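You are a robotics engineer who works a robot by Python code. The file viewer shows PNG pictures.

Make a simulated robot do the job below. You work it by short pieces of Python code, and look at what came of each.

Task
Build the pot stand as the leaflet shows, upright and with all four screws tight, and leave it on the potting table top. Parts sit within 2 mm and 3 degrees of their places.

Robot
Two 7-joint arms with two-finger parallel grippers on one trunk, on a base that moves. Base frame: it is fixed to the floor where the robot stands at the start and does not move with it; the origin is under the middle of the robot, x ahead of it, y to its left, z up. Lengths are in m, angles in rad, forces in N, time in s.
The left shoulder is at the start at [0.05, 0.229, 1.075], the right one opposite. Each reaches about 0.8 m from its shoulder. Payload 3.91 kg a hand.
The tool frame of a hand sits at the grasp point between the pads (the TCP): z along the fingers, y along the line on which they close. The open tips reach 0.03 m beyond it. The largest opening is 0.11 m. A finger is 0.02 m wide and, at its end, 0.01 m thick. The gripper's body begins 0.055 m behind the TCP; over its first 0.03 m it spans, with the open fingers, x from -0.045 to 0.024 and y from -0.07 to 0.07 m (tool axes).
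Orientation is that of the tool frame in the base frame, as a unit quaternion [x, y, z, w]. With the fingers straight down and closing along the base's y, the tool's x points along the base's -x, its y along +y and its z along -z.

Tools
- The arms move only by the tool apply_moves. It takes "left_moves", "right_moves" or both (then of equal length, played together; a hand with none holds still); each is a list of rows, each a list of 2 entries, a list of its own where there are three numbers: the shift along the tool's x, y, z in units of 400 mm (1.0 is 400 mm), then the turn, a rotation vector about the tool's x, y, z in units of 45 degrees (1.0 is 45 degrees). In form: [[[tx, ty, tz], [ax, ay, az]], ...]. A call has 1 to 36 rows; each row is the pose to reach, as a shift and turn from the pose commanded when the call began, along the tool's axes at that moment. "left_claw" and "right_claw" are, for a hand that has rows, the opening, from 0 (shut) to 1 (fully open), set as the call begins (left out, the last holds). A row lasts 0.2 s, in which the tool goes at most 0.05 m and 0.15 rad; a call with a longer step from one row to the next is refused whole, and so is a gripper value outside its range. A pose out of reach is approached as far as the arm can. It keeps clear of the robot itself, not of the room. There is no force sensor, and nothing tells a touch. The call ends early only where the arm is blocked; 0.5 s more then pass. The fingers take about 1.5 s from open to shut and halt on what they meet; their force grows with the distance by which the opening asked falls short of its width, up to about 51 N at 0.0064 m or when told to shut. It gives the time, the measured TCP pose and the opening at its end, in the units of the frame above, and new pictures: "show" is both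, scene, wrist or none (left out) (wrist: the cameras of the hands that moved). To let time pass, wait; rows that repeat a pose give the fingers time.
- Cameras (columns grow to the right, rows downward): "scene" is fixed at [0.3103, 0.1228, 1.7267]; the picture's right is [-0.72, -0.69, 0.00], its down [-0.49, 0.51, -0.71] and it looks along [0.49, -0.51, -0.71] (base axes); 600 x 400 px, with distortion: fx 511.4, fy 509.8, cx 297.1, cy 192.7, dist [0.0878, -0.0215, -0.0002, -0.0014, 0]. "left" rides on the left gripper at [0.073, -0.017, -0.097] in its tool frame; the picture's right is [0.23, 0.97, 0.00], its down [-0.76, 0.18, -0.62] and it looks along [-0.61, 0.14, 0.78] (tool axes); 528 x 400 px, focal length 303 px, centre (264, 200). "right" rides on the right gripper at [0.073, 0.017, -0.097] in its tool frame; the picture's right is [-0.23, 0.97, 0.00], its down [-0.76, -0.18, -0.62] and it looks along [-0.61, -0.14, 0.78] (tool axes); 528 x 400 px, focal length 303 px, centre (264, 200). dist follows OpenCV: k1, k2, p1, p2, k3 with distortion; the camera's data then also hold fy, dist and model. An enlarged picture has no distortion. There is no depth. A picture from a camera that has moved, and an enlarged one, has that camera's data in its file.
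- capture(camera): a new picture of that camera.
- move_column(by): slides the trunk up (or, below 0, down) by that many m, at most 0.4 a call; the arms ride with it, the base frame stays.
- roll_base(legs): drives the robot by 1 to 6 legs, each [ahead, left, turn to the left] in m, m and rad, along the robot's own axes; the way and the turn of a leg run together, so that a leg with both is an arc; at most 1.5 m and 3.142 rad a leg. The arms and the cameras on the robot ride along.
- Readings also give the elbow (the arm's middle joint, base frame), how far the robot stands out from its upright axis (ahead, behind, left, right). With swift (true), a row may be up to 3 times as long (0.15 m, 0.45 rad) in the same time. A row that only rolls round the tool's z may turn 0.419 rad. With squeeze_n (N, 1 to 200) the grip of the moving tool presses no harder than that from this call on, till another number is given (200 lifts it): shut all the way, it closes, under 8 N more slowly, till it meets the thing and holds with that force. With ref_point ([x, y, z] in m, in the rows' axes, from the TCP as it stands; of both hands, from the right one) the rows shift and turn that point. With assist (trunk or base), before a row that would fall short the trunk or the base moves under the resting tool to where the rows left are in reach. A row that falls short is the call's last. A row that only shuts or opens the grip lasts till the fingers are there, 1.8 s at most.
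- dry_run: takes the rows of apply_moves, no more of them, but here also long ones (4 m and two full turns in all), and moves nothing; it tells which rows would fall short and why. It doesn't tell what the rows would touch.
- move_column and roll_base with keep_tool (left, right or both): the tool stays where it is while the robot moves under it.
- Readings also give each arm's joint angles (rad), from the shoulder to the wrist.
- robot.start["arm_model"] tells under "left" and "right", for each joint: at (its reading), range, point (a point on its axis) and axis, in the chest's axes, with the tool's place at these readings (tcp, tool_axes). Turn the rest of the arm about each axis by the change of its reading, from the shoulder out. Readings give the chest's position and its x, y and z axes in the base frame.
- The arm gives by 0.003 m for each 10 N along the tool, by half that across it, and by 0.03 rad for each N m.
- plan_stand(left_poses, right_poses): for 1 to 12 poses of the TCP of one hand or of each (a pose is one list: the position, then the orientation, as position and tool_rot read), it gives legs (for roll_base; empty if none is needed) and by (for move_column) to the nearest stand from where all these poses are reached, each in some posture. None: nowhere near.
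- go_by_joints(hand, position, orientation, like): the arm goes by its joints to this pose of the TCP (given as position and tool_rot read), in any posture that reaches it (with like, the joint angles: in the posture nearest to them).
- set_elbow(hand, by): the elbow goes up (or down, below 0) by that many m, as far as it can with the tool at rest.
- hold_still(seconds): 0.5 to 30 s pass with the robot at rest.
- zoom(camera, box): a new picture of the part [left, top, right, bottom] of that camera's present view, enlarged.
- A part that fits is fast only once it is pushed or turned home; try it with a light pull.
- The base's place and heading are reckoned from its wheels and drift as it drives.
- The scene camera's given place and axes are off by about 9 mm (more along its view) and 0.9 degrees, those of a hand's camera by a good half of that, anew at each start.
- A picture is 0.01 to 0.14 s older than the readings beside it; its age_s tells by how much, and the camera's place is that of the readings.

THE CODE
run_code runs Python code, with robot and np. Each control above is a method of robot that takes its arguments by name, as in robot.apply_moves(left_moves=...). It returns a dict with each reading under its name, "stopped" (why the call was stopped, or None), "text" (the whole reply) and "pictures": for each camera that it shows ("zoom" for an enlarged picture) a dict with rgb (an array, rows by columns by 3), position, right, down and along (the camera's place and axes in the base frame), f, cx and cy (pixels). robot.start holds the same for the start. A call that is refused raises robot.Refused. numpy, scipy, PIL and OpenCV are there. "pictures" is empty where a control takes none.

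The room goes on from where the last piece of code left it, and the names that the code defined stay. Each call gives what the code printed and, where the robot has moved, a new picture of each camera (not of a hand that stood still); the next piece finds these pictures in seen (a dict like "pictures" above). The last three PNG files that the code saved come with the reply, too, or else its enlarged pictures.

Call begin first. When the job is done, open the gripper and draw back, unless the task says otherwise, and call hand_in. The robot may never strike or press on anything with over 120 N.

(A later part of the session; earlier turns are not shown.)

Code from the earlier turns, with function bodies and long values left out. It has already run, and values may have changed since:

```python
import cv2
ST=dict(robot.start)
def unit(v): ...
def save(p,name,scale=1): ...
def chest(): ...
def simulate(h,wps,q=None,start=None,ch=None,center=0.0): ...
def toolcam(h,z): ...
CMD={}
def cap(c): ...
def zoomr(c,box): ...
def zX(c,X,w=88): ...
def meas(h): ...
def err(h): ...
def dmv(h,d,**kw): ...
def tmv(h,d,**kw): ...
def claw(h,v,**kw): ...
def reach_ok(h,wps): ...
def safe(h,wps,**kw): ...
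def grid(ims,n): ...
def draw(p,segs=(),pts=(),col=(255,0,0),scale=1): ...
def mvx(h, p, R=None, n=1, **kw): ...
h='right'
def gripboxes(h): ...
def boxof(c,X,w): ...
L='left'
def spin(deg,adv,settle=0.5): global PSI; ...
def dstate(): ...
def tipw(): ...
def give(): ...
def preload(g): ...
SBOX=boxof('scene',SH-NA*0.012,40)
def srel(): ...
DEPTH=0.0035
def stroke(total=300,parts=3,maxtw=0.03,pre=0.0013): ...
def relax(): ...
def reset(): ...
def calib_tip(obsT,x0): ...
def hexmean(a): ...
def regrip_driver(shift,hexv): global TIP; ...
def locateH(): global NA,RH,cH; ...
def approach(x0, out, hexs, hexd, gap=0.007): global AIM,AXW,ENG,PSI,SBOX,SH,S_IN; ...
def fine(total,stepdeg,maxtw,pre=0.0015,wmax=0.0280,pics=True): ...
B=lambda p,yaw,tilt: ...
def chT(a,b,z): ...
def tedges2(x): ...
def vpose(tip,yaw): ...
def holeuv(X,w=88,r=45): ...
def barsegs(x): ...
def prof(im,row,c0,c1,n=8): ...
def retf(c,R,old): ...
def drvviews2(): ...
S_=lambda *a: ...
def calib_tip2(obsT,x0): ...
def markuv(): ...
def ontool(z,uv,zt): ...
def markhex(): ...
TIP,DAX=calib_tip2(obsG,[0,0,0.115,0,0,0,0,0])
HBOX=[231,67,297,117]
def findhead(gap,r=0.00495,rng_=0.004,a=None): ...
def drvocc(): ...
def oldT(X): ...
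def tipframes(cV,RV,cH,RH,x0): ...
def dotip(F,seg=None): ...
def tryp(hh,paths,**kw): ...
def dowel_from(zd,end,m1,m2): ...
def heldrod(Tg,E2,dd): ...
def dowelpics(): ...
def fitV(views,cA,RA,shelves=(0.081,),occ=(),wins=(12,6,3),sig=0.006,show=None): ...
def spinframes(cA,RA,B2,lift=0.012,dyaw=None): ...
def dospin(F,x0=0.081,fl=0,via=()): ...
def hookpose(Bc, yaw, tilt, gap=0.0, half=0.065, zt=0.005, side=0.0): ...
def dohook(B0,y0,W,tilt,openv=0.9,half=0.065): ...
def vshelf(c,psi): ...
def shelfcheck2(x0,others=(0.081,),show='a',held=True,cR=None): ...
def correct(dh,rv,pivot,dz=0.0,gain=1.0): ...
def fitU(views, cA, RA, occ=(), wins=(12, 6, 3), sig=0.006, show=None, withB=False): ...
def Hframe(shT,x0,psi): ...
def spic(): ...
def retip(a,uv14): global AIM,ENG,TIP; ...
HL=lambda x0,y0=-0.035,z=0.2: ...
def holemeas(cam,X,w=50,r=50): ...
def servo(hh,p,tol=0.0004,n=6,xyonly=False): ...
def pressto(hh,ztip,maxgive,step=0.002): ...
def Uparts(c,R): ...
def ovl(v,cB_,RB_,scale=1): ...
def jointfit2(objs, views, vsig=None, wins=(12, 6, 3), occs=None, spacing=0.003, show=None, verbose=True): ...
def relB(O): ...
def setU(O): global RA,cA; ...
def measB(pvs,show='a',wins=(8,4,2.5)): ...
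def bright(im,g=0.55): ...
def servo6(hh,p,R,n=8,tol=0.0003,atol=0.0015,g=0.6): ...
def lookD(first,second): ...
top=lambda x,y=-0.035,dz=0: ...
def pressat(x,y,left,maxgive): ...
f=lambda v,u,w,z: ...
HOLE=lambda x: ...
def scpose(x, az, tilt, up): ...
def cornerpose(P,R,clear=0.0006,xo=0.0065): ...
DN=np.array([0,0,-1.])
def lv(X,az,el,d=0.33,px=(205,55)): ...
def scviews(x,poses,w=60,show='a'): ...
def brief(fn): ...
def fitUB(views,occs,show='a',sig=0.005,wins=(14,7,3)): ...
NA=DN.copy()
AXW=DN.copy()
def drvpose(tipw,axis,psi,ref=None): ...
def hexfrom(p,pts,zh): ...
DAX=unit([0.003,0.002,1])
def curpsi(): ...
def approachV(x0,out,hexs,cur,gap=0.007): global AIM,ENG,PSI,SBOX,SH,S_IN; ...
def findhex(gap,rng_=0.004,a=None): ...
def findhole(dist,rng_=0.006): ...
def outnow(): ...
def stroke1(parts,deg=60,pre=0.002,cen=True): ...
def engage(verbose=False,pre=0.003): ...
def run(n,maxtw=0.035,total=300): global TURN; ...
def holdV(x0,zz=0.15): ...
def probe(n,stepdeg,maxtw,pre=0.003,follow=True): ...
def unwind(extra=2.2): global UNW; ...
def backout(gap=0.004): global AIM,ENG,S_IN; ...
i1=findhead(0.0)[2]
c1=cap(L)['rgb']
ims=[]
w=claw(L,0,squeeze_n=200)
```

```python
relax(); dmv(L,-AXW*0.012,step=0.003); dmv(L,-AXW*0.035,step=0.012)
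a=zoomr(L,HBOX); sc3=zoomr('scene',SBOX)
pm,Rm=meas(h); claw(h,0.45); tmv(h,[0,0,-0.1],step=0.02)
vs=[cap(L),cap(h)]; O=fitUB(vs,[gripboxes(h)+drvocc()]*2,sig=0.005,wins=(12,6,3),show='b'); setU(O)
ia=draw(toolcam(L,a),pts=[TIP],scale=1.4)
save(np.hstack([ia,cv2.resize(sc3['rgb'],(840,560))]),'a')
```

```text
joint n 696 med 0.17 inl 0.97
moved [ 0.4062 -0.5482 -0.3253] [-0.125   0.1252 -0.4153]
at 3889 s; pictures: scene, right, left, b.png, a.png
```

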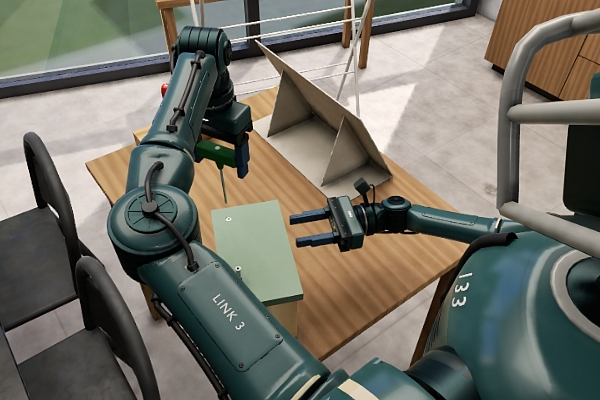

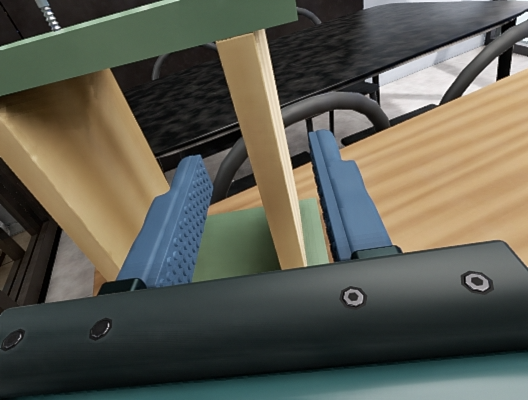

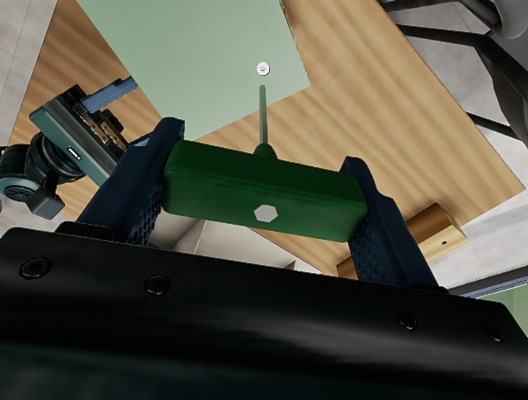

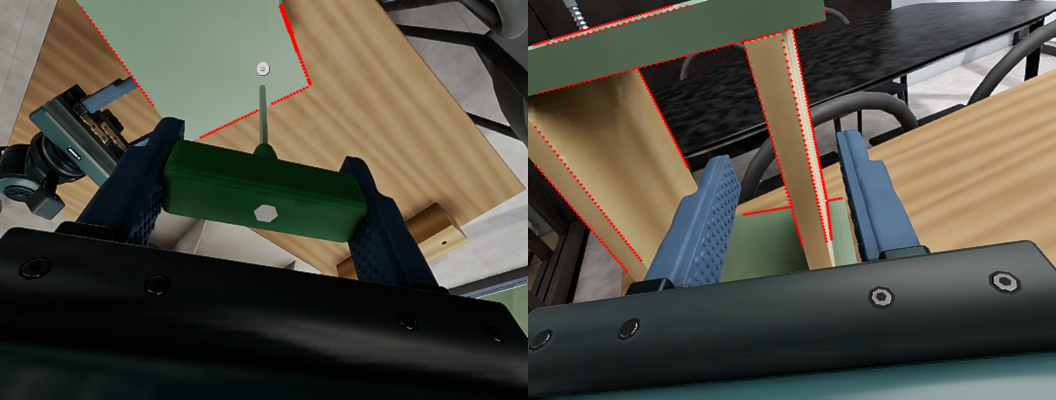

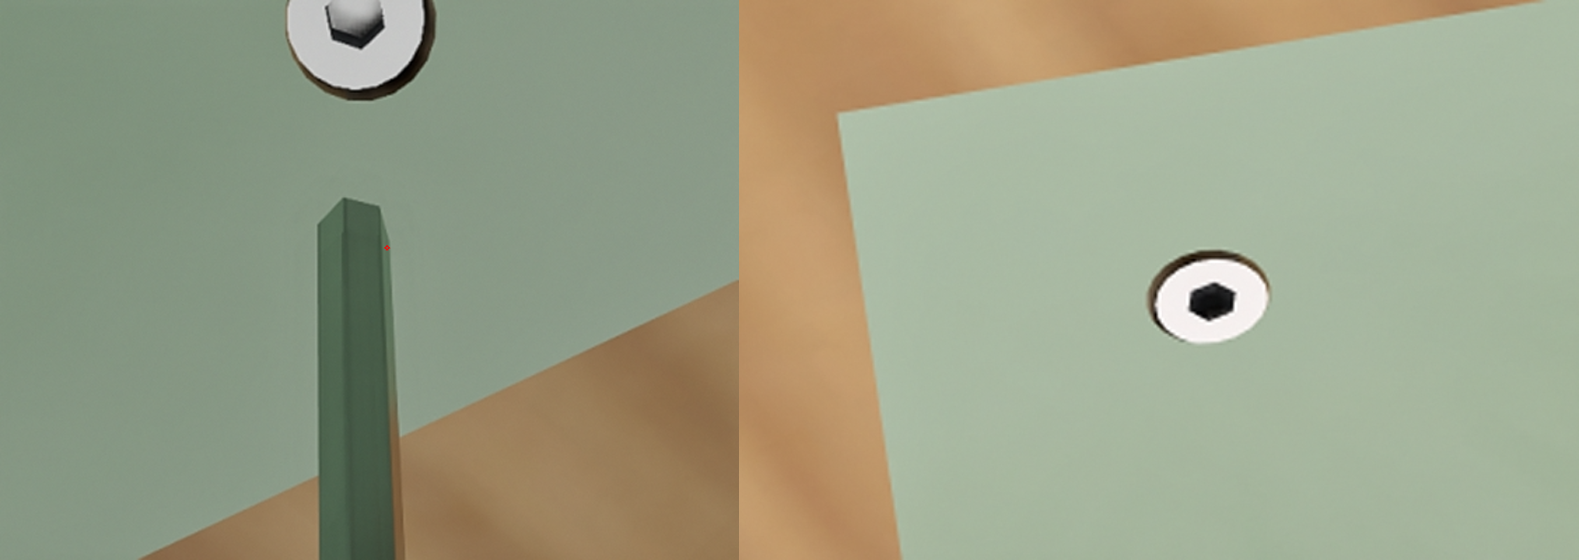

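```python
T0=TIP.copy(); retip(a,(353.5,230.5)); DAX=unit(DAX+(TIP-T0)/0.116); HEXD=31.0; print(DAX)
ph,Rh=holdV(-0.059); pre=ph-Rh[:,2]*0.1
print(reach_ok(h,[(pre,Rh),(ph,Rh)]),simulate(h,[(pre,Rh),(ph,Rh)]))
mvx(h,pre,Rh,step=0.025); mvx(h,ph-Rh[:,2]*0.06,Rh,step=0.015); mvx(h,ph,Rh,step=0.012); e0=err(h); w=claw(h,0,squeeze_n=200); print(w,e0,err(h)); HM0=meas(h)
X0=-0.059; SH=HOLE(X0)
safe(L,[drvpose(HOLE(0.081)+[0,0,0.065],DN,20),drvpose(SH+[0,0,0.065],DN,-30)]); mvx(L,*drvpose(SH+[0,0,0.041],DN,-30),step=0.01); PSI=-30.0
print(ST['left_joint angles'],chest()[0])
for ps in (-120,-105,195,210,230):
    w=[drvpose(SH+[0,0,0.041],DN,k) for k in np.linspace(-30,ps,5)[1:]]; print(ps,reach_ok(L,w)[0],np.round(simulate(L,w)[0],2))
d,ang,sc2,img=findhex(0.011,0.007); print(d*1000,ang,sc2)
save(grid([img,zX('scene',SH+[0,0,0.02],40)['rgb'],cap(h)['rgb']],3),'a')
```

```text
tip moved [ 0.52   -2.2265  0.    ] [ 0.0037 -0.0023  0.1159]
[ 0.0075 -0.0172  0.9998]
(True, 'every row is in reach') (array([ 0.2971,  0.3087, -0.9167,  1.506 ,  2.3171, -0.3405,  1.2303]), np.float64(3.3635548151932952e-09), np.float64(0.41160506334851865))
0.0177 (array([ 0.8145,  0.4118, -0.7685]), array([1.7022, 2.7342, 2.6183])) (array([ 0.9446, -0.2816, -0.233 ]), array([ 3.3531, -0.509 , -0.2695]))
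[1.742, 0.602, -1.539, 1.73, 1.724, -1.696, 1.655] [ 0.2356 -0.2109  1.2801]
-120 True [ 2.    0.59 -1.87  1.74  1.93 -1.47  3.  ]
-105 True [ 1.79  0.61 -1.6   1.73  1.78 -1.65  2.95]
195 True [ 1.63  0.61 -1.39  1.75  1.68 -1.77 -2.26]
210 True [ 1.63  0.61 -1.38  1.74  1.67 -1.77 -2.52]
230 True [ 1.62  0.61 -1.37  1.74  1.67 -1.79 -2.87]
[-0.1448 -3.9449  0.    ] 16.0 96.01566116898148
at 3908 s; pictures: scene, right, left, a.png
```

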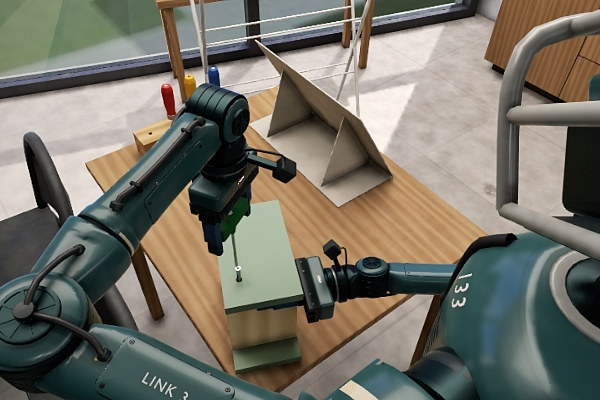

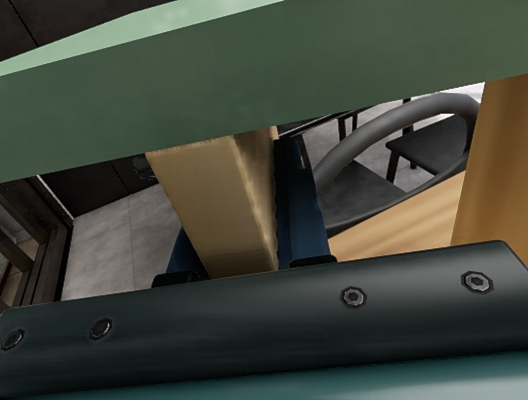

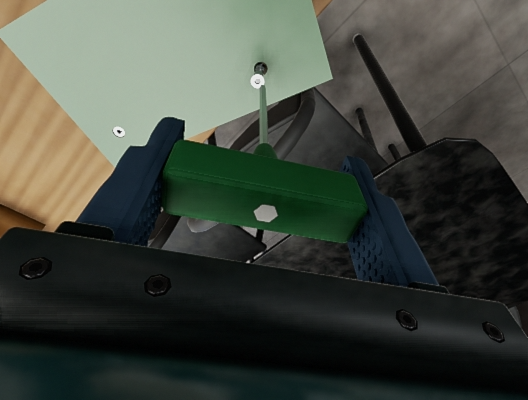

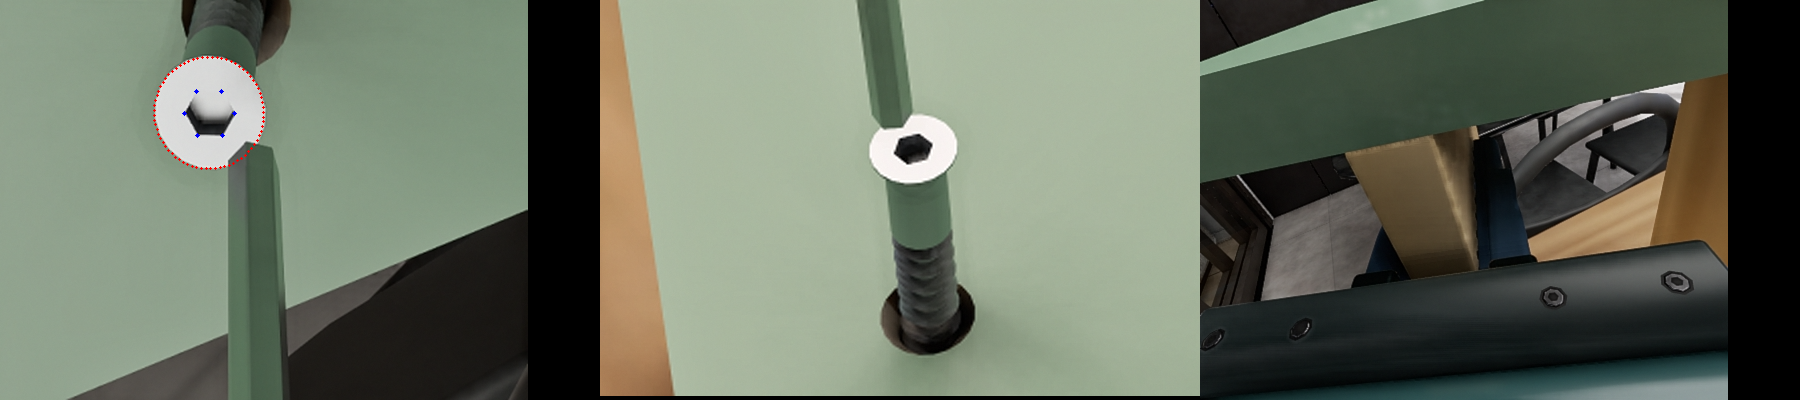

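```python
PSI0=-92.0; PSIMAX=226; spin(-15,0); dmv(L,CMD[L][1]@d+AXW*0.003)
S_IN=srel()+(SH-NA*0.027-tipw())@AXW; AIM=np.zeros(3); ENG=np.array([-0.00075,0.00015,0]); SBOX=boxof('scene',SH-NA*0.012,40)
gap=S_IN-DEPTH-srel(); d,ang,sc2,img0=findhex(gap); print(gap,d*1000,ang,sc2)
ok,i=engage(verbose=True); print(dstate()); ims=[img0,findhead(0.0)[2]]
if ok:
    relax()
    for k in range(4):
        d,sc,img=findhole(0.027); print(np.round(d*1000,1),round(sc))
        if np.linalg.norm(d)<0.0006: break
        dmv(L,CMD[L][1]@d*0.7,step=0.002)
    ims.append(img)
save(grid(ims+[zoomr('scene',SBOX)['rgb']],2),'a')
```

```text
0.006050407664667634 [1.5926 0.8065 0.    ] 32.0 96.21612227590461
   [(6.1, [1.2, 1.0], -0.1), (5.5, [0.2, -0.1], 1.5), (2.9, [0.0, -0.0], 1.0), (1.6, [-0.1, 0.3], 0.9), (0.1, [-0.2, -0.6], 0.5), (-1.1, [-0.3, -0.3], 0.5), (-1.6, [-0.4, 0.2], 0.8), (-2.1, [-0.7, 0.3], 1.5), (-3.1, [-0.8, 0.3], 1.7)] depth 4.7 [-0.09  0.14  0.  ]
{'psi': -45, 'tip': [1.9, -1.8, -26.1], 'give': 1.8, 'twist': -3.7, 'j7': 1.908, 'w': 0.0751}
[0.1 2.3 0. ] 58
[0.2 2.2 0. ] 57
[0.1 1.5 0. ] 60
[0.1 0.4 0. ] 59
at 3939 s; pictures: scene, right, left, a.png
```

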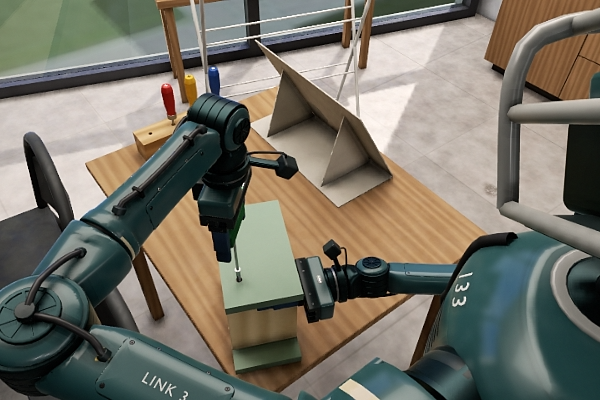

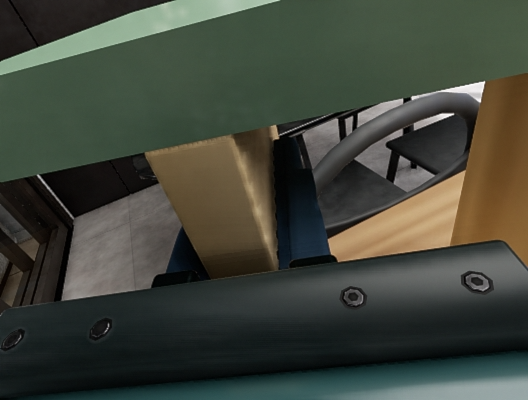

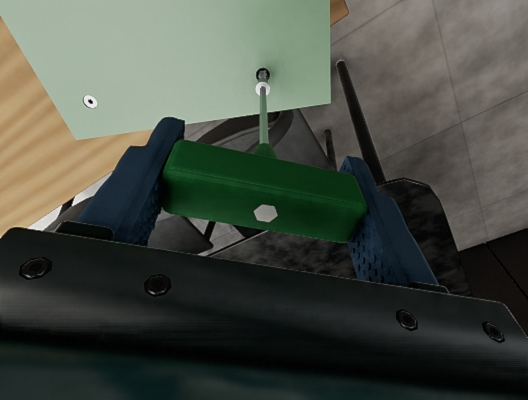

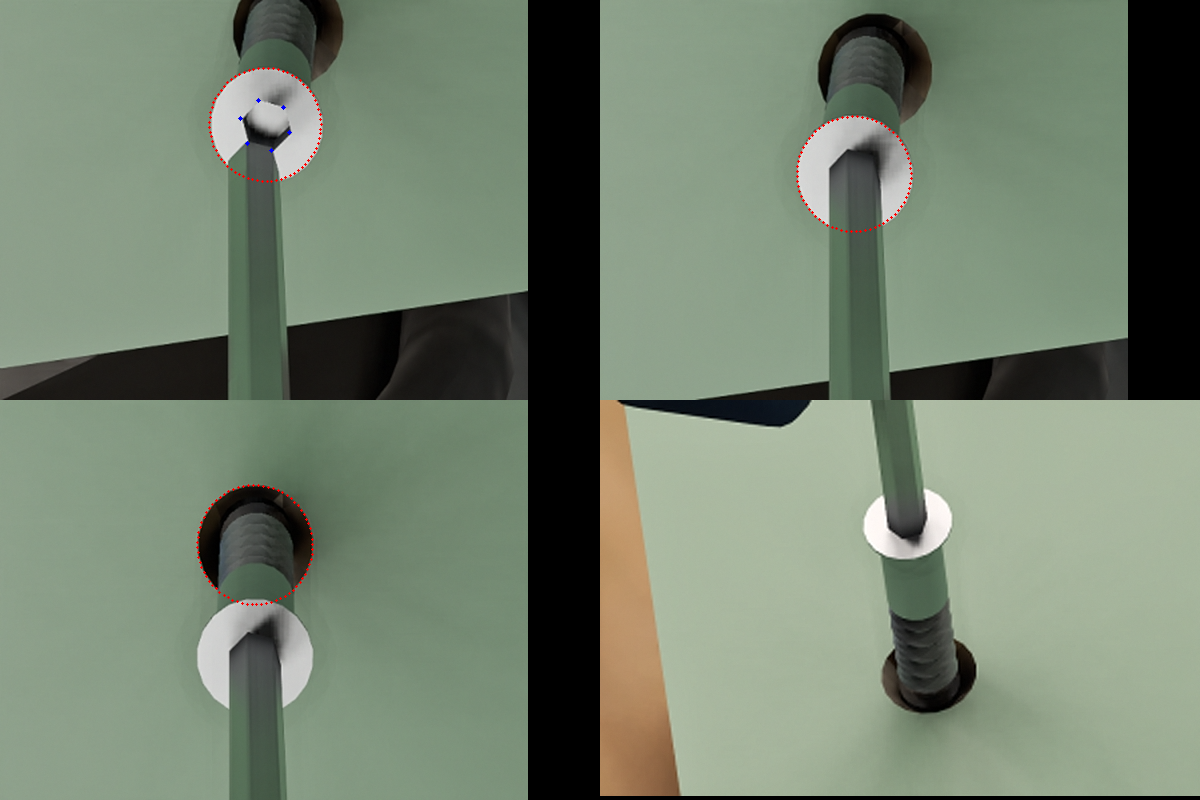

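```python
preload(0.003); S0=srel(); img=stroke1(4,pre=0.003); TURN=237.0
def run(n,maxtw=0.045,total=300):
    global TURN
    ims=[]
    for k in range(n):
        reset(); ok,i=engage()
        if not ok: break
        ps=PSI; tot=total if PSI+total<PSIMAX else total-60
        ok,s=stroke(total=tot,maxtw=maxtw,pre=0.003); TURN+=PSI-ps-UNW; ims.append(zoomr('scene',SBOX)); print('   tries',i+1,'out by turns',round(30-TURN/120,1),'by arm',round(outnow()*1000,1),'holder',round(float(err(h)[1]@AXW),1))
        if not ok or s['twist']>maxtw*1000: break
    if ims: save(grid([im['rgb'][:,180:420] for im in ims],6),'a')
run(3)
```

```text
{'psi': 15, 'tip': [-0.3, -1.3, -26.3], 'give': 4.0, 'twist': 5.6, 'j7': 0.88, 'w': 0.0751} out 31.0 hole [-0.3 -0.2] head [-1.   0.5]
{'psi': 75, 'tip': [-0.6, 0.7, -25.2], 'give': 2.5, 'twist': 8.1, 'j7': -0.157, 'w': 0.0751} out 29.3 hole [-1.1  0.9] head [-0.99  0.4 ]
{'psi': 135, 'tip': [0.4, -1.2, -25.0], 'give': 3.2, 'twist': 11.1, 'j7': -1.21, 'w': 0.0751} out 29.3 hole [-0.2  0.4] head [-1.04  0.45]
{'psi': 195, 'tip': [-0.0, -1.1, -24.9], 'give': 3.3, 'twist': 4.7, 'j7': -2.267, 'w': 0.0751} out 29.0 hole [-0.5  0.4] head [-1.05  0.48]
stroke [(-91.3, 2.7, 6.1, 0.0), (-91.1, 3.3, 6.3, 0.1), (-90.4, 3.3, 9.1, 0.1)] j7 -2.206 w 0.0753 sig [-1.02  0.56]
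   tries 1 out by turns 26.0 by arm 26.7 holder 9.2
stroke [(-89.3, 3.0, 10.1, 0.0), (-89.6, 3.6, 11.5, 0.0), (-87.6, 1.9, 12.4, 0.1)] j7 -2.152 w 0.0753 sig [-0.92  0.56]
   tries 1 out by turns 24.1 by arm 23.8 holder 11.0
stroke [(-86.9, 2.7, 10.3, 0.1), (-86.6, 3.4, 13.9, 0.1), (-86.4, 3.7, 11.2, 0.1)] j7 -2.093 w 0.0753 sig [-0.96  0.66]
   tries 1 out by turns 22.1 by arm 22.7 holder 10.8
at 4088 s; pictures: scene, right, left, a.png
```

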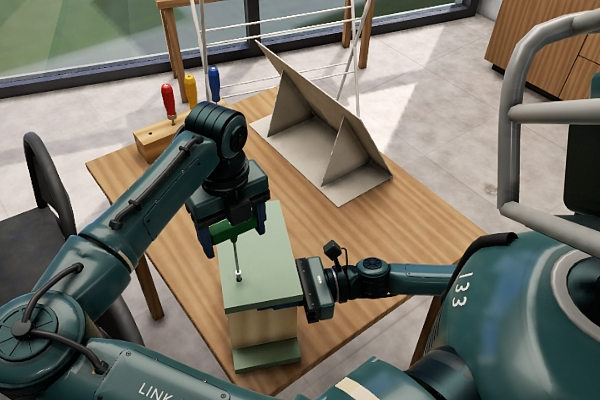

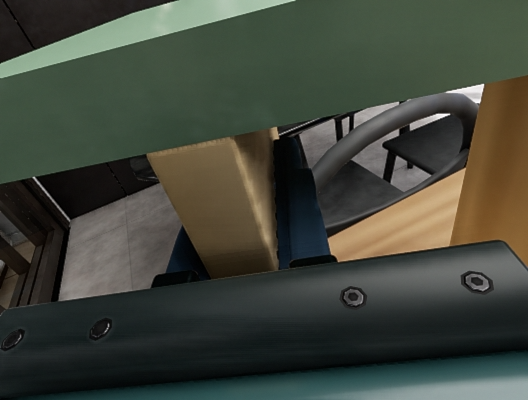

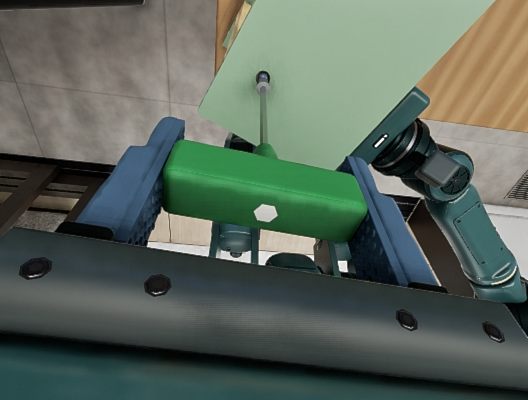

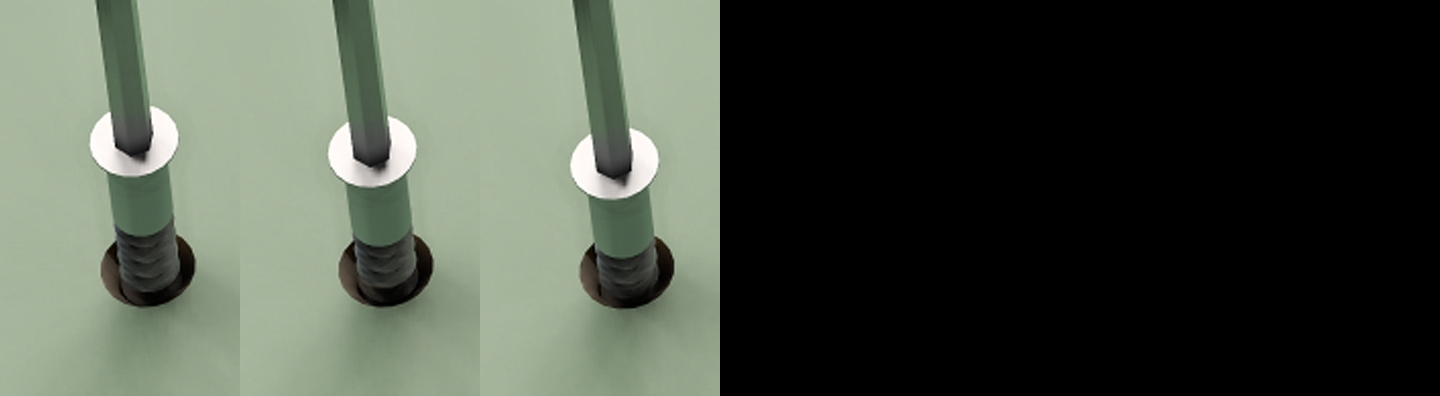

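```python
run(6)
```

```text
stroke [(-85.0, 3.4, 17.2, 0.0), (-84.2, 2.6, 14.2, 0.0), (-83.7, 3.2, 8.5, 0.0)] j7 -2.04 w 0.0753 sig [-0.88  0.7 ]
   tries 1 out by turns 20.1 by arm 20.0 holder 14.0
stroke [(-83.1, 2.3, 11.3, 0.1), (-83.7, 3.1, 12.1, 0.1), (-82.8, 3.0, 17.0, 0.0)] j7 -1.972 w 0.0753 sig [-0.9   0.77]
   tries 1 out by turns 18.2 by arm 19.0 holder 12.3
stroke [(-80.7, 2.4, 13.7, 0.1), (-80.7, 4.2, 16.1, 0.1), (-79.2, 1.6, 14.7, 0.1)] j7 -1.916 w 0.0753 sig [-0.95  0.85]
   tries 1 out by turns 16.2 by arm 15.5 holder 13.7
stroke [(-79.3, 2.1, 17.8, 0.0), (-78.5, 3.2, 13.5, 0.1), (-78.4, 3.3, 20.8, 0.0)] j7 -1.845 w 0.0753 sig [-0.93  0.92]
   tries 1 out by turns 14.2 by arm 14.6 holder 20.5
stroke [(-77.0, 3.1, 22.6, 0.1), (-76.4, 2.8, 21.4, 0.2), (-77.0, 3.2, 25.3, 0.1)] j7 -1.766 w 0.0753 sig [-0.9   0.99]
   tries 1 out by turns 12.3 by arm 13.2 holder 20.9
stroke [(-75.1, 3.0, 17.5, 0.2), (-74.4, 2.9, 24.1, 0.1), (-73.9, 3.1, 18.7, 0.0)] j7 -2.742 w 0.0753 sig [-0.9   1.04]
   tries 1 out by turns 9.8 by arm 10.2 holder 26.0
at 4368 s; pictures: scene, right, left, a.png
```

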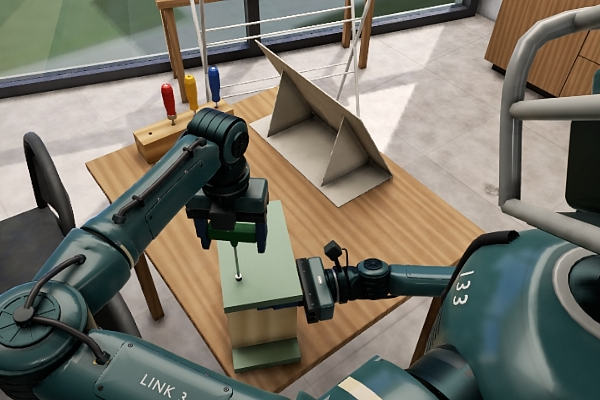

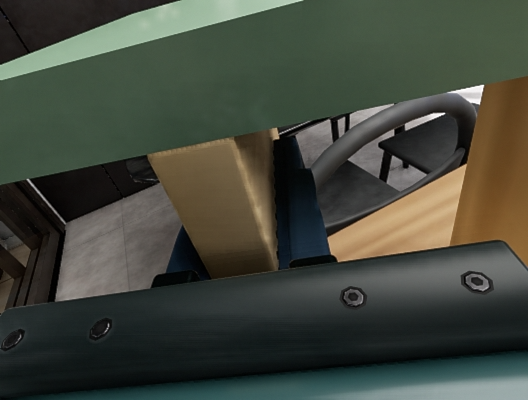

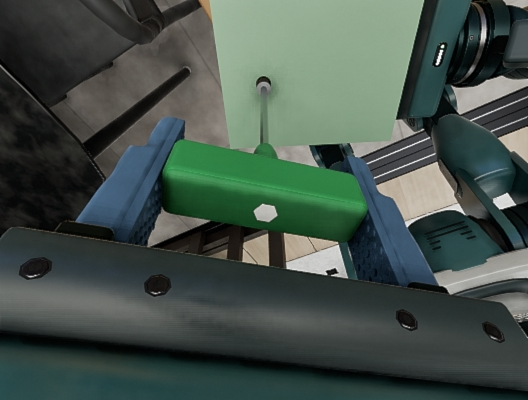

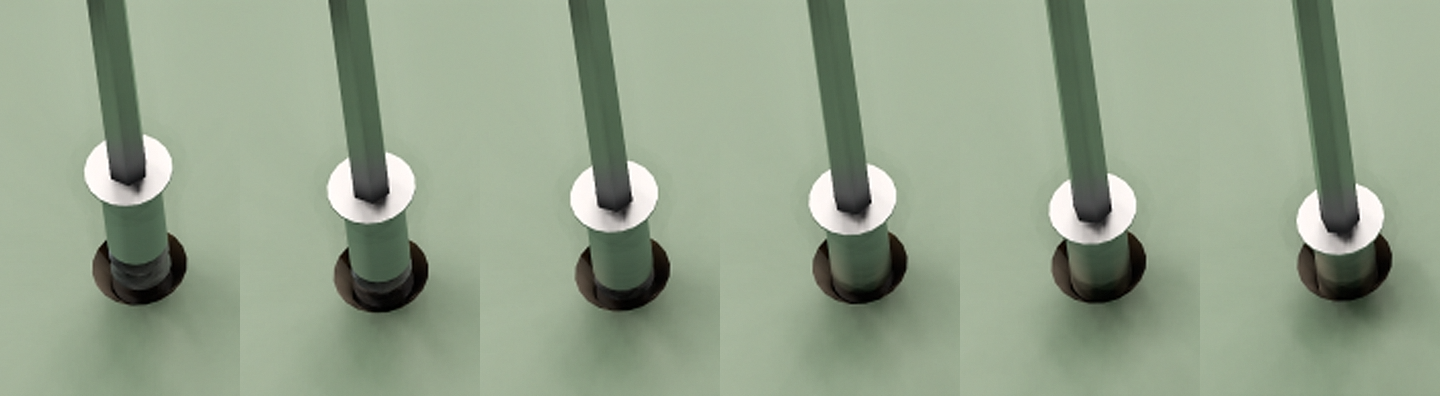

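```python
dd=np.array([-0.0001,0.00085,0]); TIP=TIP+dd; ENG=ENG-dd; AIM=AIM-dd; DAX=unit(DAX+dd/0.116)
run(3); print(PSI)
```

```text
stroke [(-72.8, 3.1, 31.3, 0.1), (-72.2, 3.3, 22.3, 0.2), (-71.3, 2.2, 24.2, 0.1)] j7 -2.665 w 0.0753 sig [-0.8   0.29]
   tries 1 out by turns 7.3 by arm 7.6 holder 20.4
stroke [(-70.9, 2.8, 29.7, 0.1), (-70.1, 3.4, 27.9, 0.0), (-68.7, 2.5, 31.0, 0.1)] j7 -2.574 w 0.0753 sig [-0.77  0.36]
   tries 1 out by turns 4.9 by arm 5.6 holder 26.2
stroke [(-67.2, 3.1, 34.1, 0.1), (-66.4, 3.1, 33.3, 0.1), (-65.4, 2.7, 29.5, 0.1)] j7 -2.499 w 0.0753 sig [-0.8   0.44]
   tries 1 out by turns 2.4 by arm 1.6 holder 28.0
208.45058746420054
at 4522 s; pictures: scene, right, left, a.png
```

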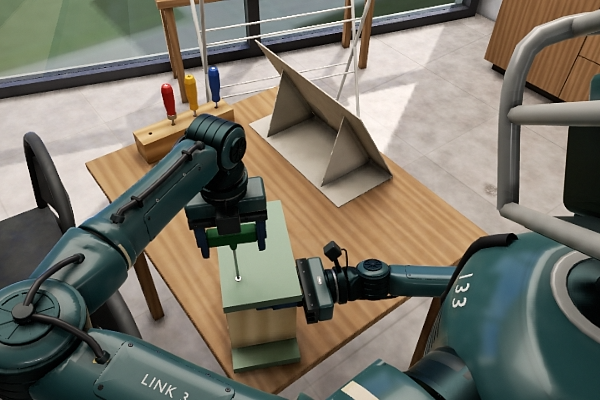

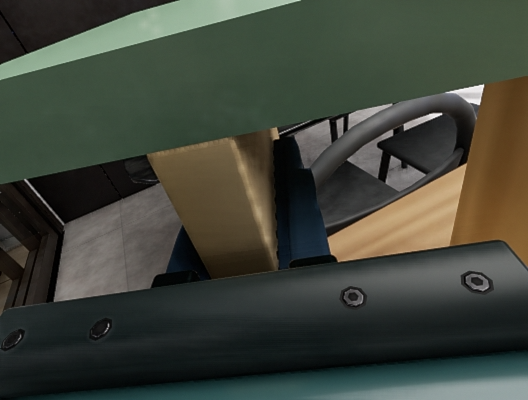

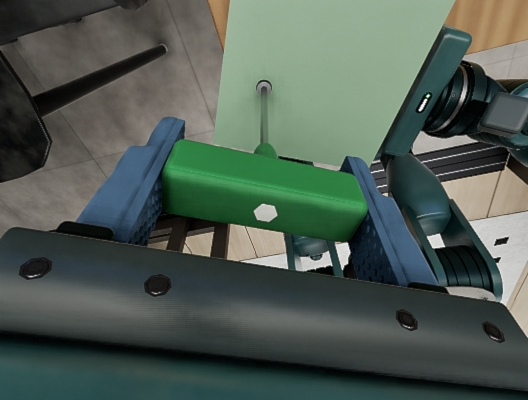

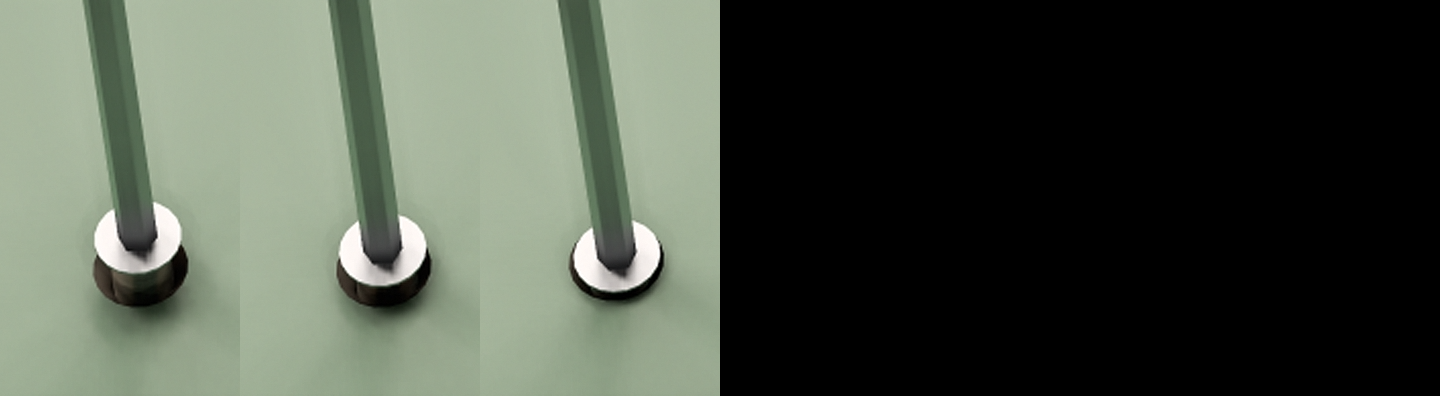

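```python
reset(); ok,i=engage()
if ok:
    s=probe(6,20,45)
    if s['twist']<=45:
        reset(); ok,i=engage(); print(PSI)
        if ok: s=probe(22,10,45)
save(grid([findhead(0.0)[2],zoomr('scene',SBOX)['rgb']],2),'a')
```

```text
angle,twist,give,w,holder,hw,lat
(-79.9, 32.2, 2.8, 0.0753, 22.9, 0.0177, 2.8)
(-60.0, 31.6, 2.0, 0.0753, 25.9, 0.0177, 2.1)
(-40.3, 33.1, 2.6, 0.0753, 28.9, 0.0177, 0.6)
(-20.5, 34.4, 2.7, 0.0753, 30.9, 0.0177, 0.8)
(-0.4, 32.9, 3.4, 0.0753, 30.7, 0.0177, 1.2)
(19.4, 37.7, 3.2, 0.0753, 30.5, 0.0177, 0.8)
-42.47619655006157
angle,twist,give,w,holder,hw,lat
(-36.4, 40.2, 3.8, 0.0753, 28.2, 0.0177, 4.3)
(-26.7, 42.4, 3.8, 0.0753, 31.7, 0.0177, 2.3)
(-16.9, 43.3, 3.1, 0.0753, 33.2, 0.0177, 0.3)
(-6.7, 39.0, 2.5, 0.0753, 35.1, 0.0177, 0.5)
(3.2, 41.5, 3.2, 0.0753, 34.3, 0.0177, 0.6)
(13.4, 37.9, 3.0, 0.0753, 34.6, 0.0177, 0.6)
(23.3, 38.1, 3.2, 0.0753, 35.3, 0.0177, 1.0)
(33.5, 36.5, 3.2, 0.0753, 34.5, 0.0177, 0.7)
(43.3, 37.6, 3.2, 0.0753, 37.0, 0.0177, 1.3)
(53.2, 39.4, 2.9, 0.0753, 35.6, 0.0177, 0.9)
(61.8, 57.2, 3.3, 0.0753, 42.0, 0.0177, 0.9)
at 4620 s; pictures: scene, right, left, a.png
```

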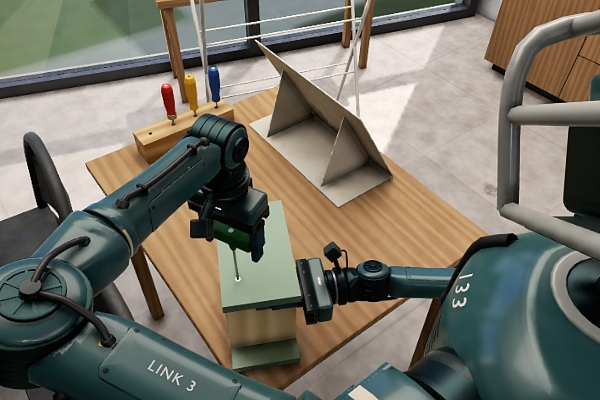

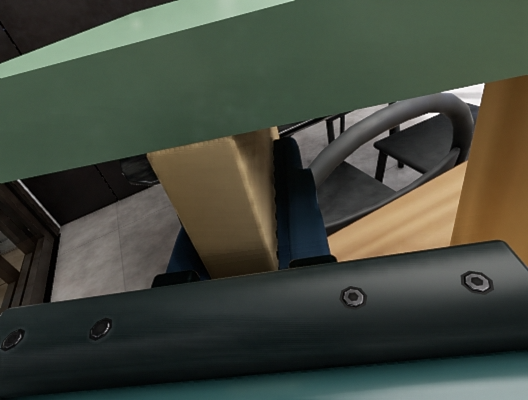

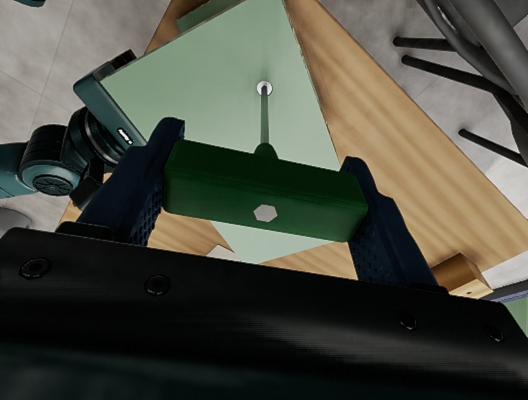

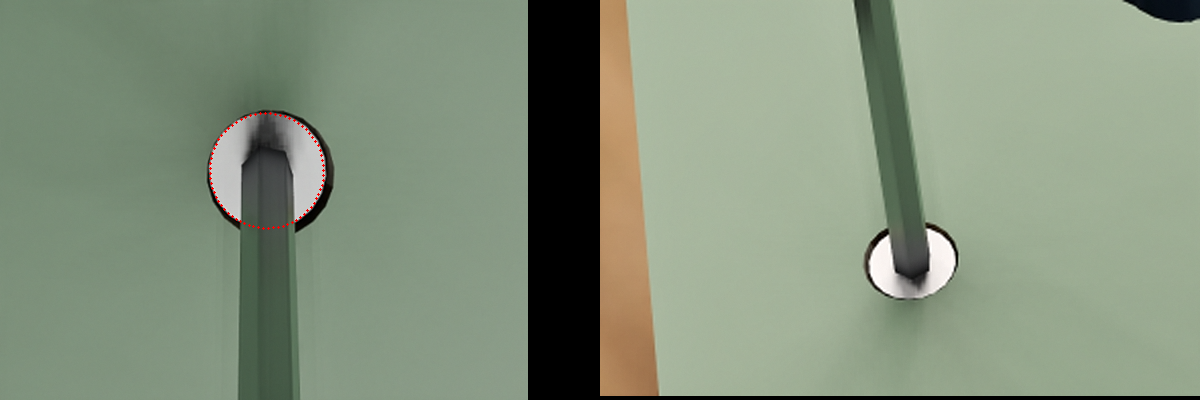

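```python
for k in range(10):
    s=probe(1,5 if dstate()['twist']<92 else 3.5,200)
    if s['twist']>=103 or s['w']>=0.0763: break
save(grid([findhead(0.0)[2],cap(L)['rgb']],2),'a')
```

```text
angle,twist,give,w,holder,hw,lat
(66.1, 62.3, 2.1, 0.0753, 50.0, 0.0177, 0.4)
angle,twist,give,w,holder,hw,lat
(70.6, 65.5, 3.2, 0.0753, 54.6, 0.0177, 0.7)
angle,twist,give,w,holder,hw,lat
(74.5, 76.6, 2.9, 0.0753, 63.6, 0.0177, 1.2)
angle,twist,give,w,holder,hw,lat
(78.2, 92.0, 3.3, 0.0753, 70.0, 0.0177, 1.6)
angle,twist,give,w,holder,hw,lat
(83.0, 90.0, 3.2, 0.0753, 76.5, 0.0177, 1.7)
angle,twist,give,w,holder,hw,lat
(86.6, 104.2, 2.5, 0.0753, 86.1, 0.0178, 2.8)
at 4636 s; pictures: scene, right, left, a.png
```

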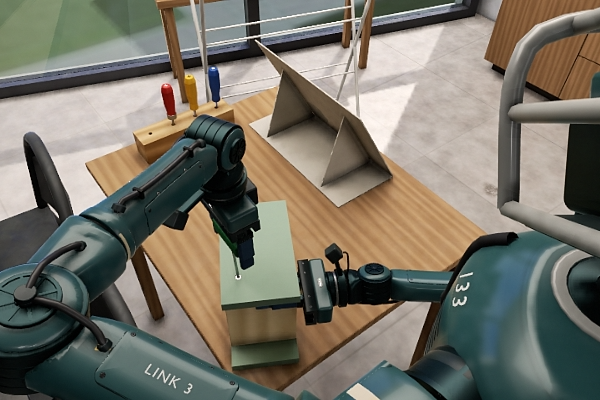

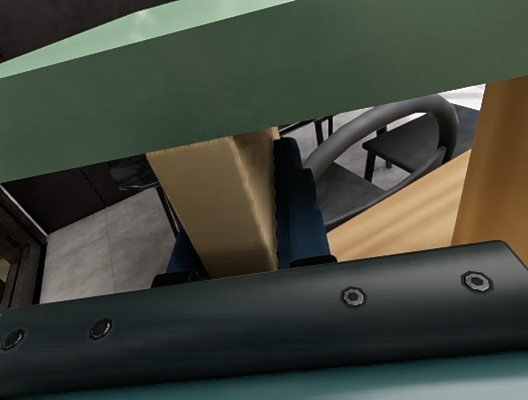

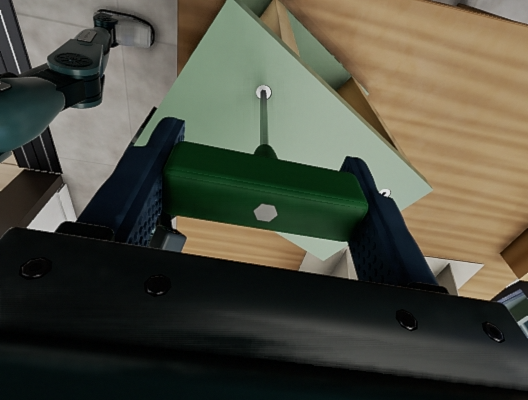

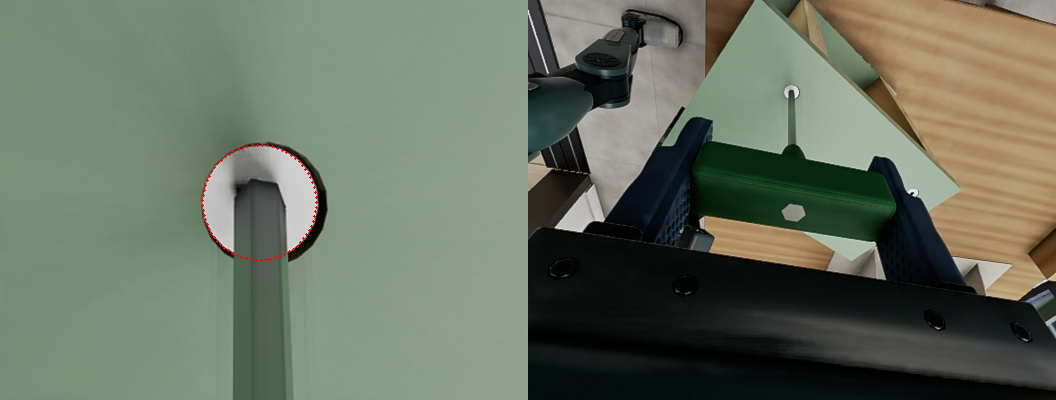

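```python
for k in range(2):
    s=probe(1,3.5,200)
    if s['twist']>=110 or s['w']>=0.0758: break
i1=findhead(0.0)[2]; c1=cap(L)['rgb']
unwind(1.5); print(UNW,dstate(),err(h))
save(grid([i1,c1,findhead(0.0)[2],cap(L)['rgb']],2),'a')
```

```text
angle,twist,give,w,holder,hw,lat
(89.8, 104.7, 2.5, 0.0753, 91.0, 0.0178, 0.9)
angle,twist,give,w,holder,hw,lat
(93.1, 110.2, 4.1, 0.0754, 89.4, 0.0177, 1.3)
11.912804850049035 {'psi': 93, 'tip': [-3.1, -2.3, 4.0], 'give': 2.8, 'twist': 11.8, 'j7': -0.506, 'w': 0.0754} (array([ 1.9771,  0.0217, -0.9743]), array([  4.778 ,  -0.6727, -17.0268]))
at 4651 s; pictures: scene, right, a.png
```

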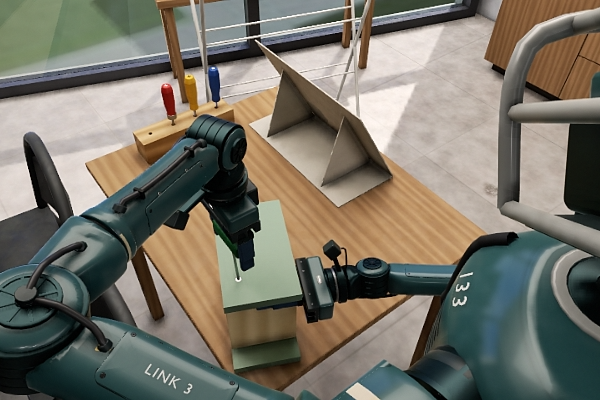

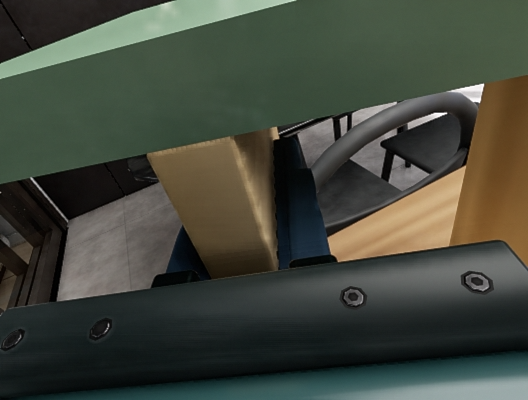

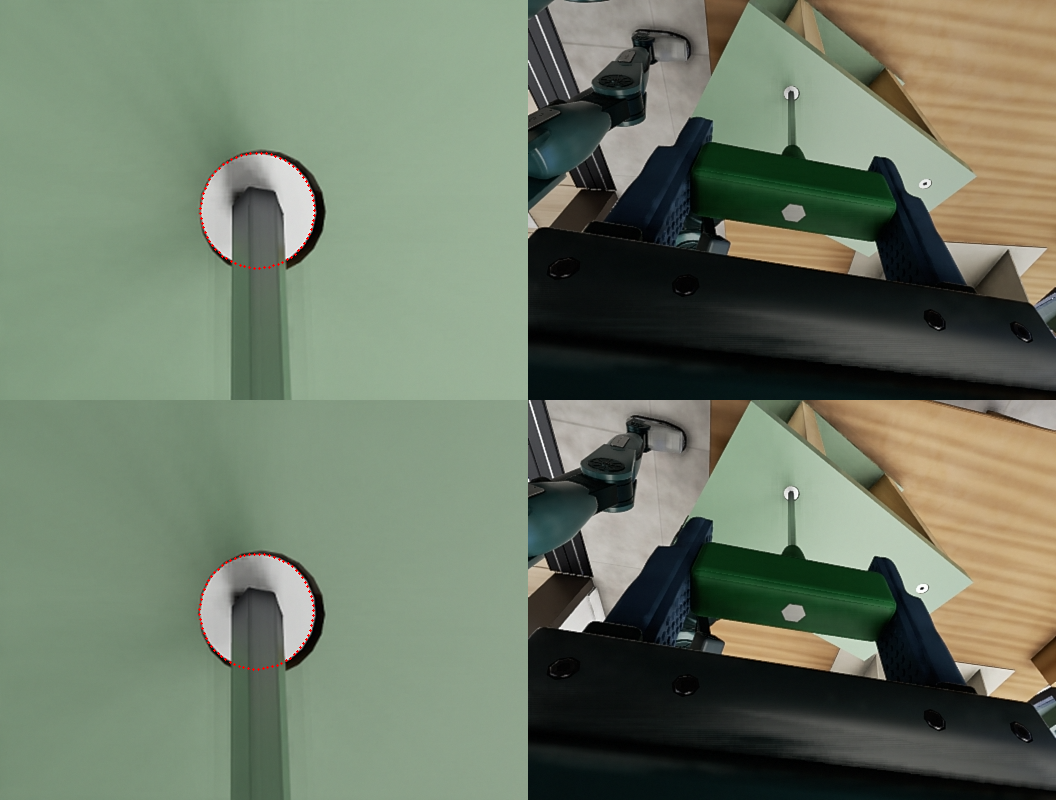

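```python
spin(-1.5,0); ZSEAT=tipw()[2]; hd=findhead(0.0)[0]; print(hd*1000,dstate())
relax(); dmv(L,-AXW*0.012,step=0.003); dmv(L,-AXW*0.015,step=0.012)
dd=hd-np.array([-0.00075,0.00015,0]); TIP=TIP+dd; DAX=unit(DAX+dd/0.116); ENG=np.array([-0.00075,0.00015,0]); AIM=np.zeros(3); print(TIP,DAX)
a=zoomr(L,HBOX); sc4=zoomr('scene',SBOX)
claw(h,0.45); tmv(h,[0,0,-0.1],step=0.02)
vs=[cap(L),cap(h)]; O=fitUB(vs,[gripboxes(h)+drvocc()]*2,sig=0.005,wins=(12,6,3),show=None); setU(O)
ph,Rh=holdV(0.081); pre=ph-Rh[:,2]*0.1
mvx(h,pre,Rh,step=0.025); mvx(h,ph-Rh[:,2]*0.06,Rh,step=0.015); mvx(h,ph,Rh,step=0.012); e0=err(h); w=claw(h,0,squeeze_n=200); print(w,e0,err(h))
SH=HOLE(0.081); safe(L,[drvpose(HOLE(0.0)+[0,0,0.025],DN,50),drvpose(SH+[0,0,0.02],DN,10)]); mvx(L,*drvpose(SH+[0,0,0.008],DN,10),step=0.01); PSI=10.0
S_IN=srel()+(tipw()[2]-ZSEAT); gap=S_IN-DEPTH-srel(); SBOX=boxof('scene',SH,40)
d,ang,sc2,img=findhex(gap,0.006); print(gap,d*1000,ang,sc2)
save(grid([draw(toolcam(L,a),pts=[TIP]),sc4['rgb'],img],3),'a')
```

```text
[-3.7836  0.3981  0.    ] {'psi': 91, 'tip': [-2.9, -2.0, 4.4], 'give': 2.5, 'twist': -3.3, 'j7': -0.496, 'w': 0.0754}
[ 0.0006 -0.0012  0.1159] [-0.0195 -0.0077  0.9998]
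joint n 950 med 0.23 inl 0.83
moved [-1.7286  1.4786 -0.2269] [ 0.0003  0.04   -0.4224]
0.0177 (array([ 1.4048, -0.472 , -0.6211]), array([-0.6063, -0.8421,  2.6357])) (array([ 0.31  , -0.7283, -0.147 ]), array([-2.4307, -2.7897,  7.4592]))
0.009341237204707975 [-3.6391  0.5678  0.    ] 33.0 73.84963989257812
at 4681 s; pictures: scene, right, left, a.png
```

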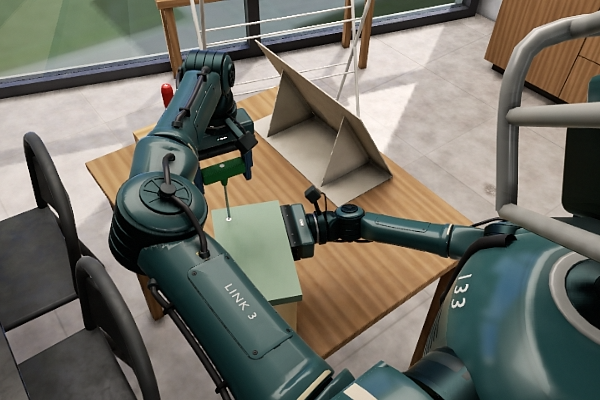

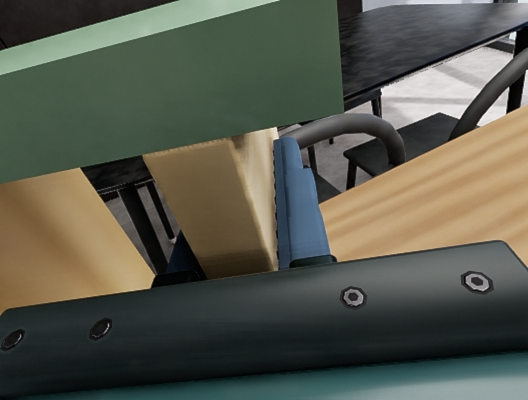

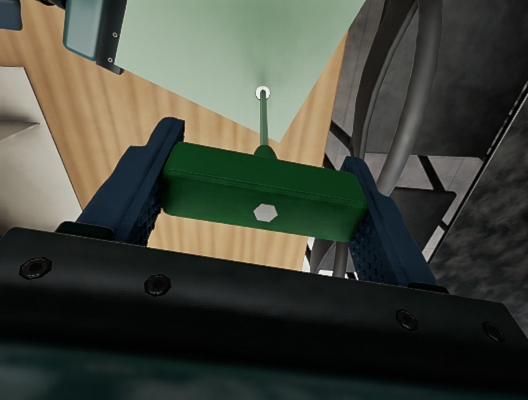

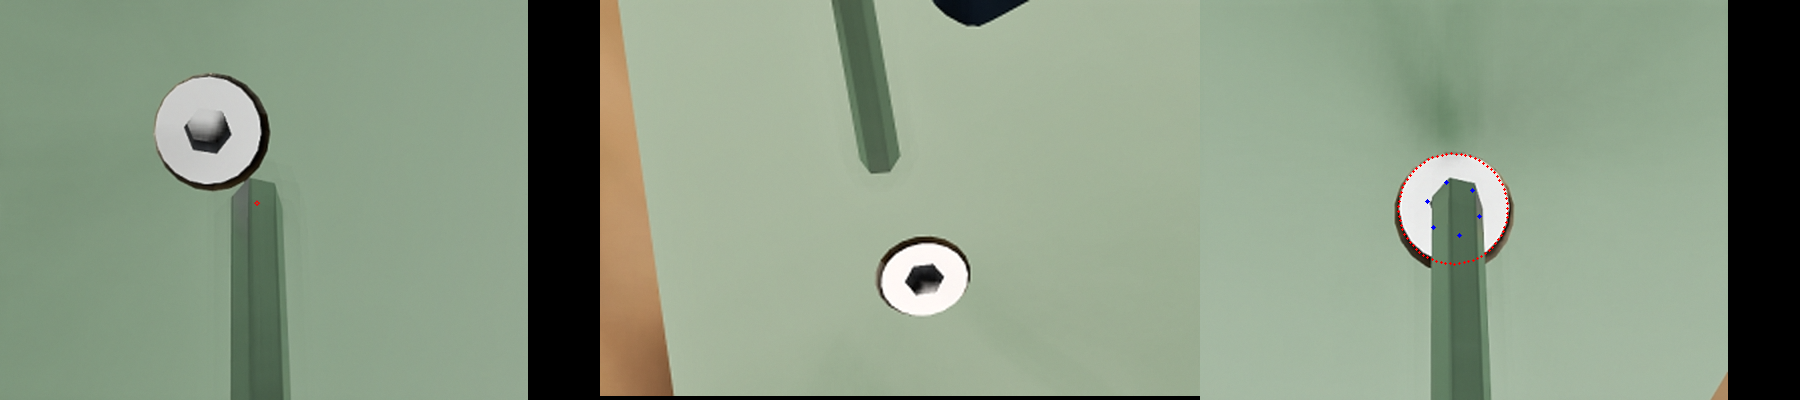

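```python
HEXD=28.5; dmv(L,CMD[L][1]@(d+[-0.002,0,0])); gap=S_IN-DEPTH-srel()
d,ang,sc2,img=findhex(gap,0.005); print(gap,d*1000,ang,sc2); spin((ang-HEXD+30)%60-30,0)
gap=S_IN-DEPTH-srel(); d,ang,sc2,img2=findhex(gap,0.005); print(PSI,gap,d*1000,ang,sc2)
ok,i=engage(verbose=True); print(dstate())
save(grid([img,img2,findhead(0.0)[2]],3),'a')
```

```text
0.009751900856286244 [2.176 0.05  0.   ] 28.0 119.05837673611111
9.5 0.009171095568719367 [3.2227 0.7482 0.    ] 29.0 100.77320240162037
   [(9.2, [3.2, 0.7], -0.2), (7.2, [0.6, -0.2], -0.2), (5.0, [-0.1, -0.6], -0.5), (3.4, [0.1, -0.3], -0.2), (2.3, [-0.3, 0.6], 0.0), (0.0, [0.2, -0.1], -1.1), (-1.2, [-0.4, 0.2], -1.0), (-2.3, [-0.8, 0.3], -1.1), (-2.2, [-0.8, 0.3], 0.1), (-2.4, [-0.8, 0.3], 1.2), (-2.3, [-0.8, 0.3], 2.4), (-2.3, [-0.7, 0.3], 3.7)] depth 2.0 [0.01 0.13 0.  ]
{'psi': 10, 'tip': [0.7, -1.9, 3.2], 'give': 5.0, 'twist': -0.3, 'j7': 0.569, 'w': 0.0754}
at 4701 s; pictures: scene, right, left, a.png
```

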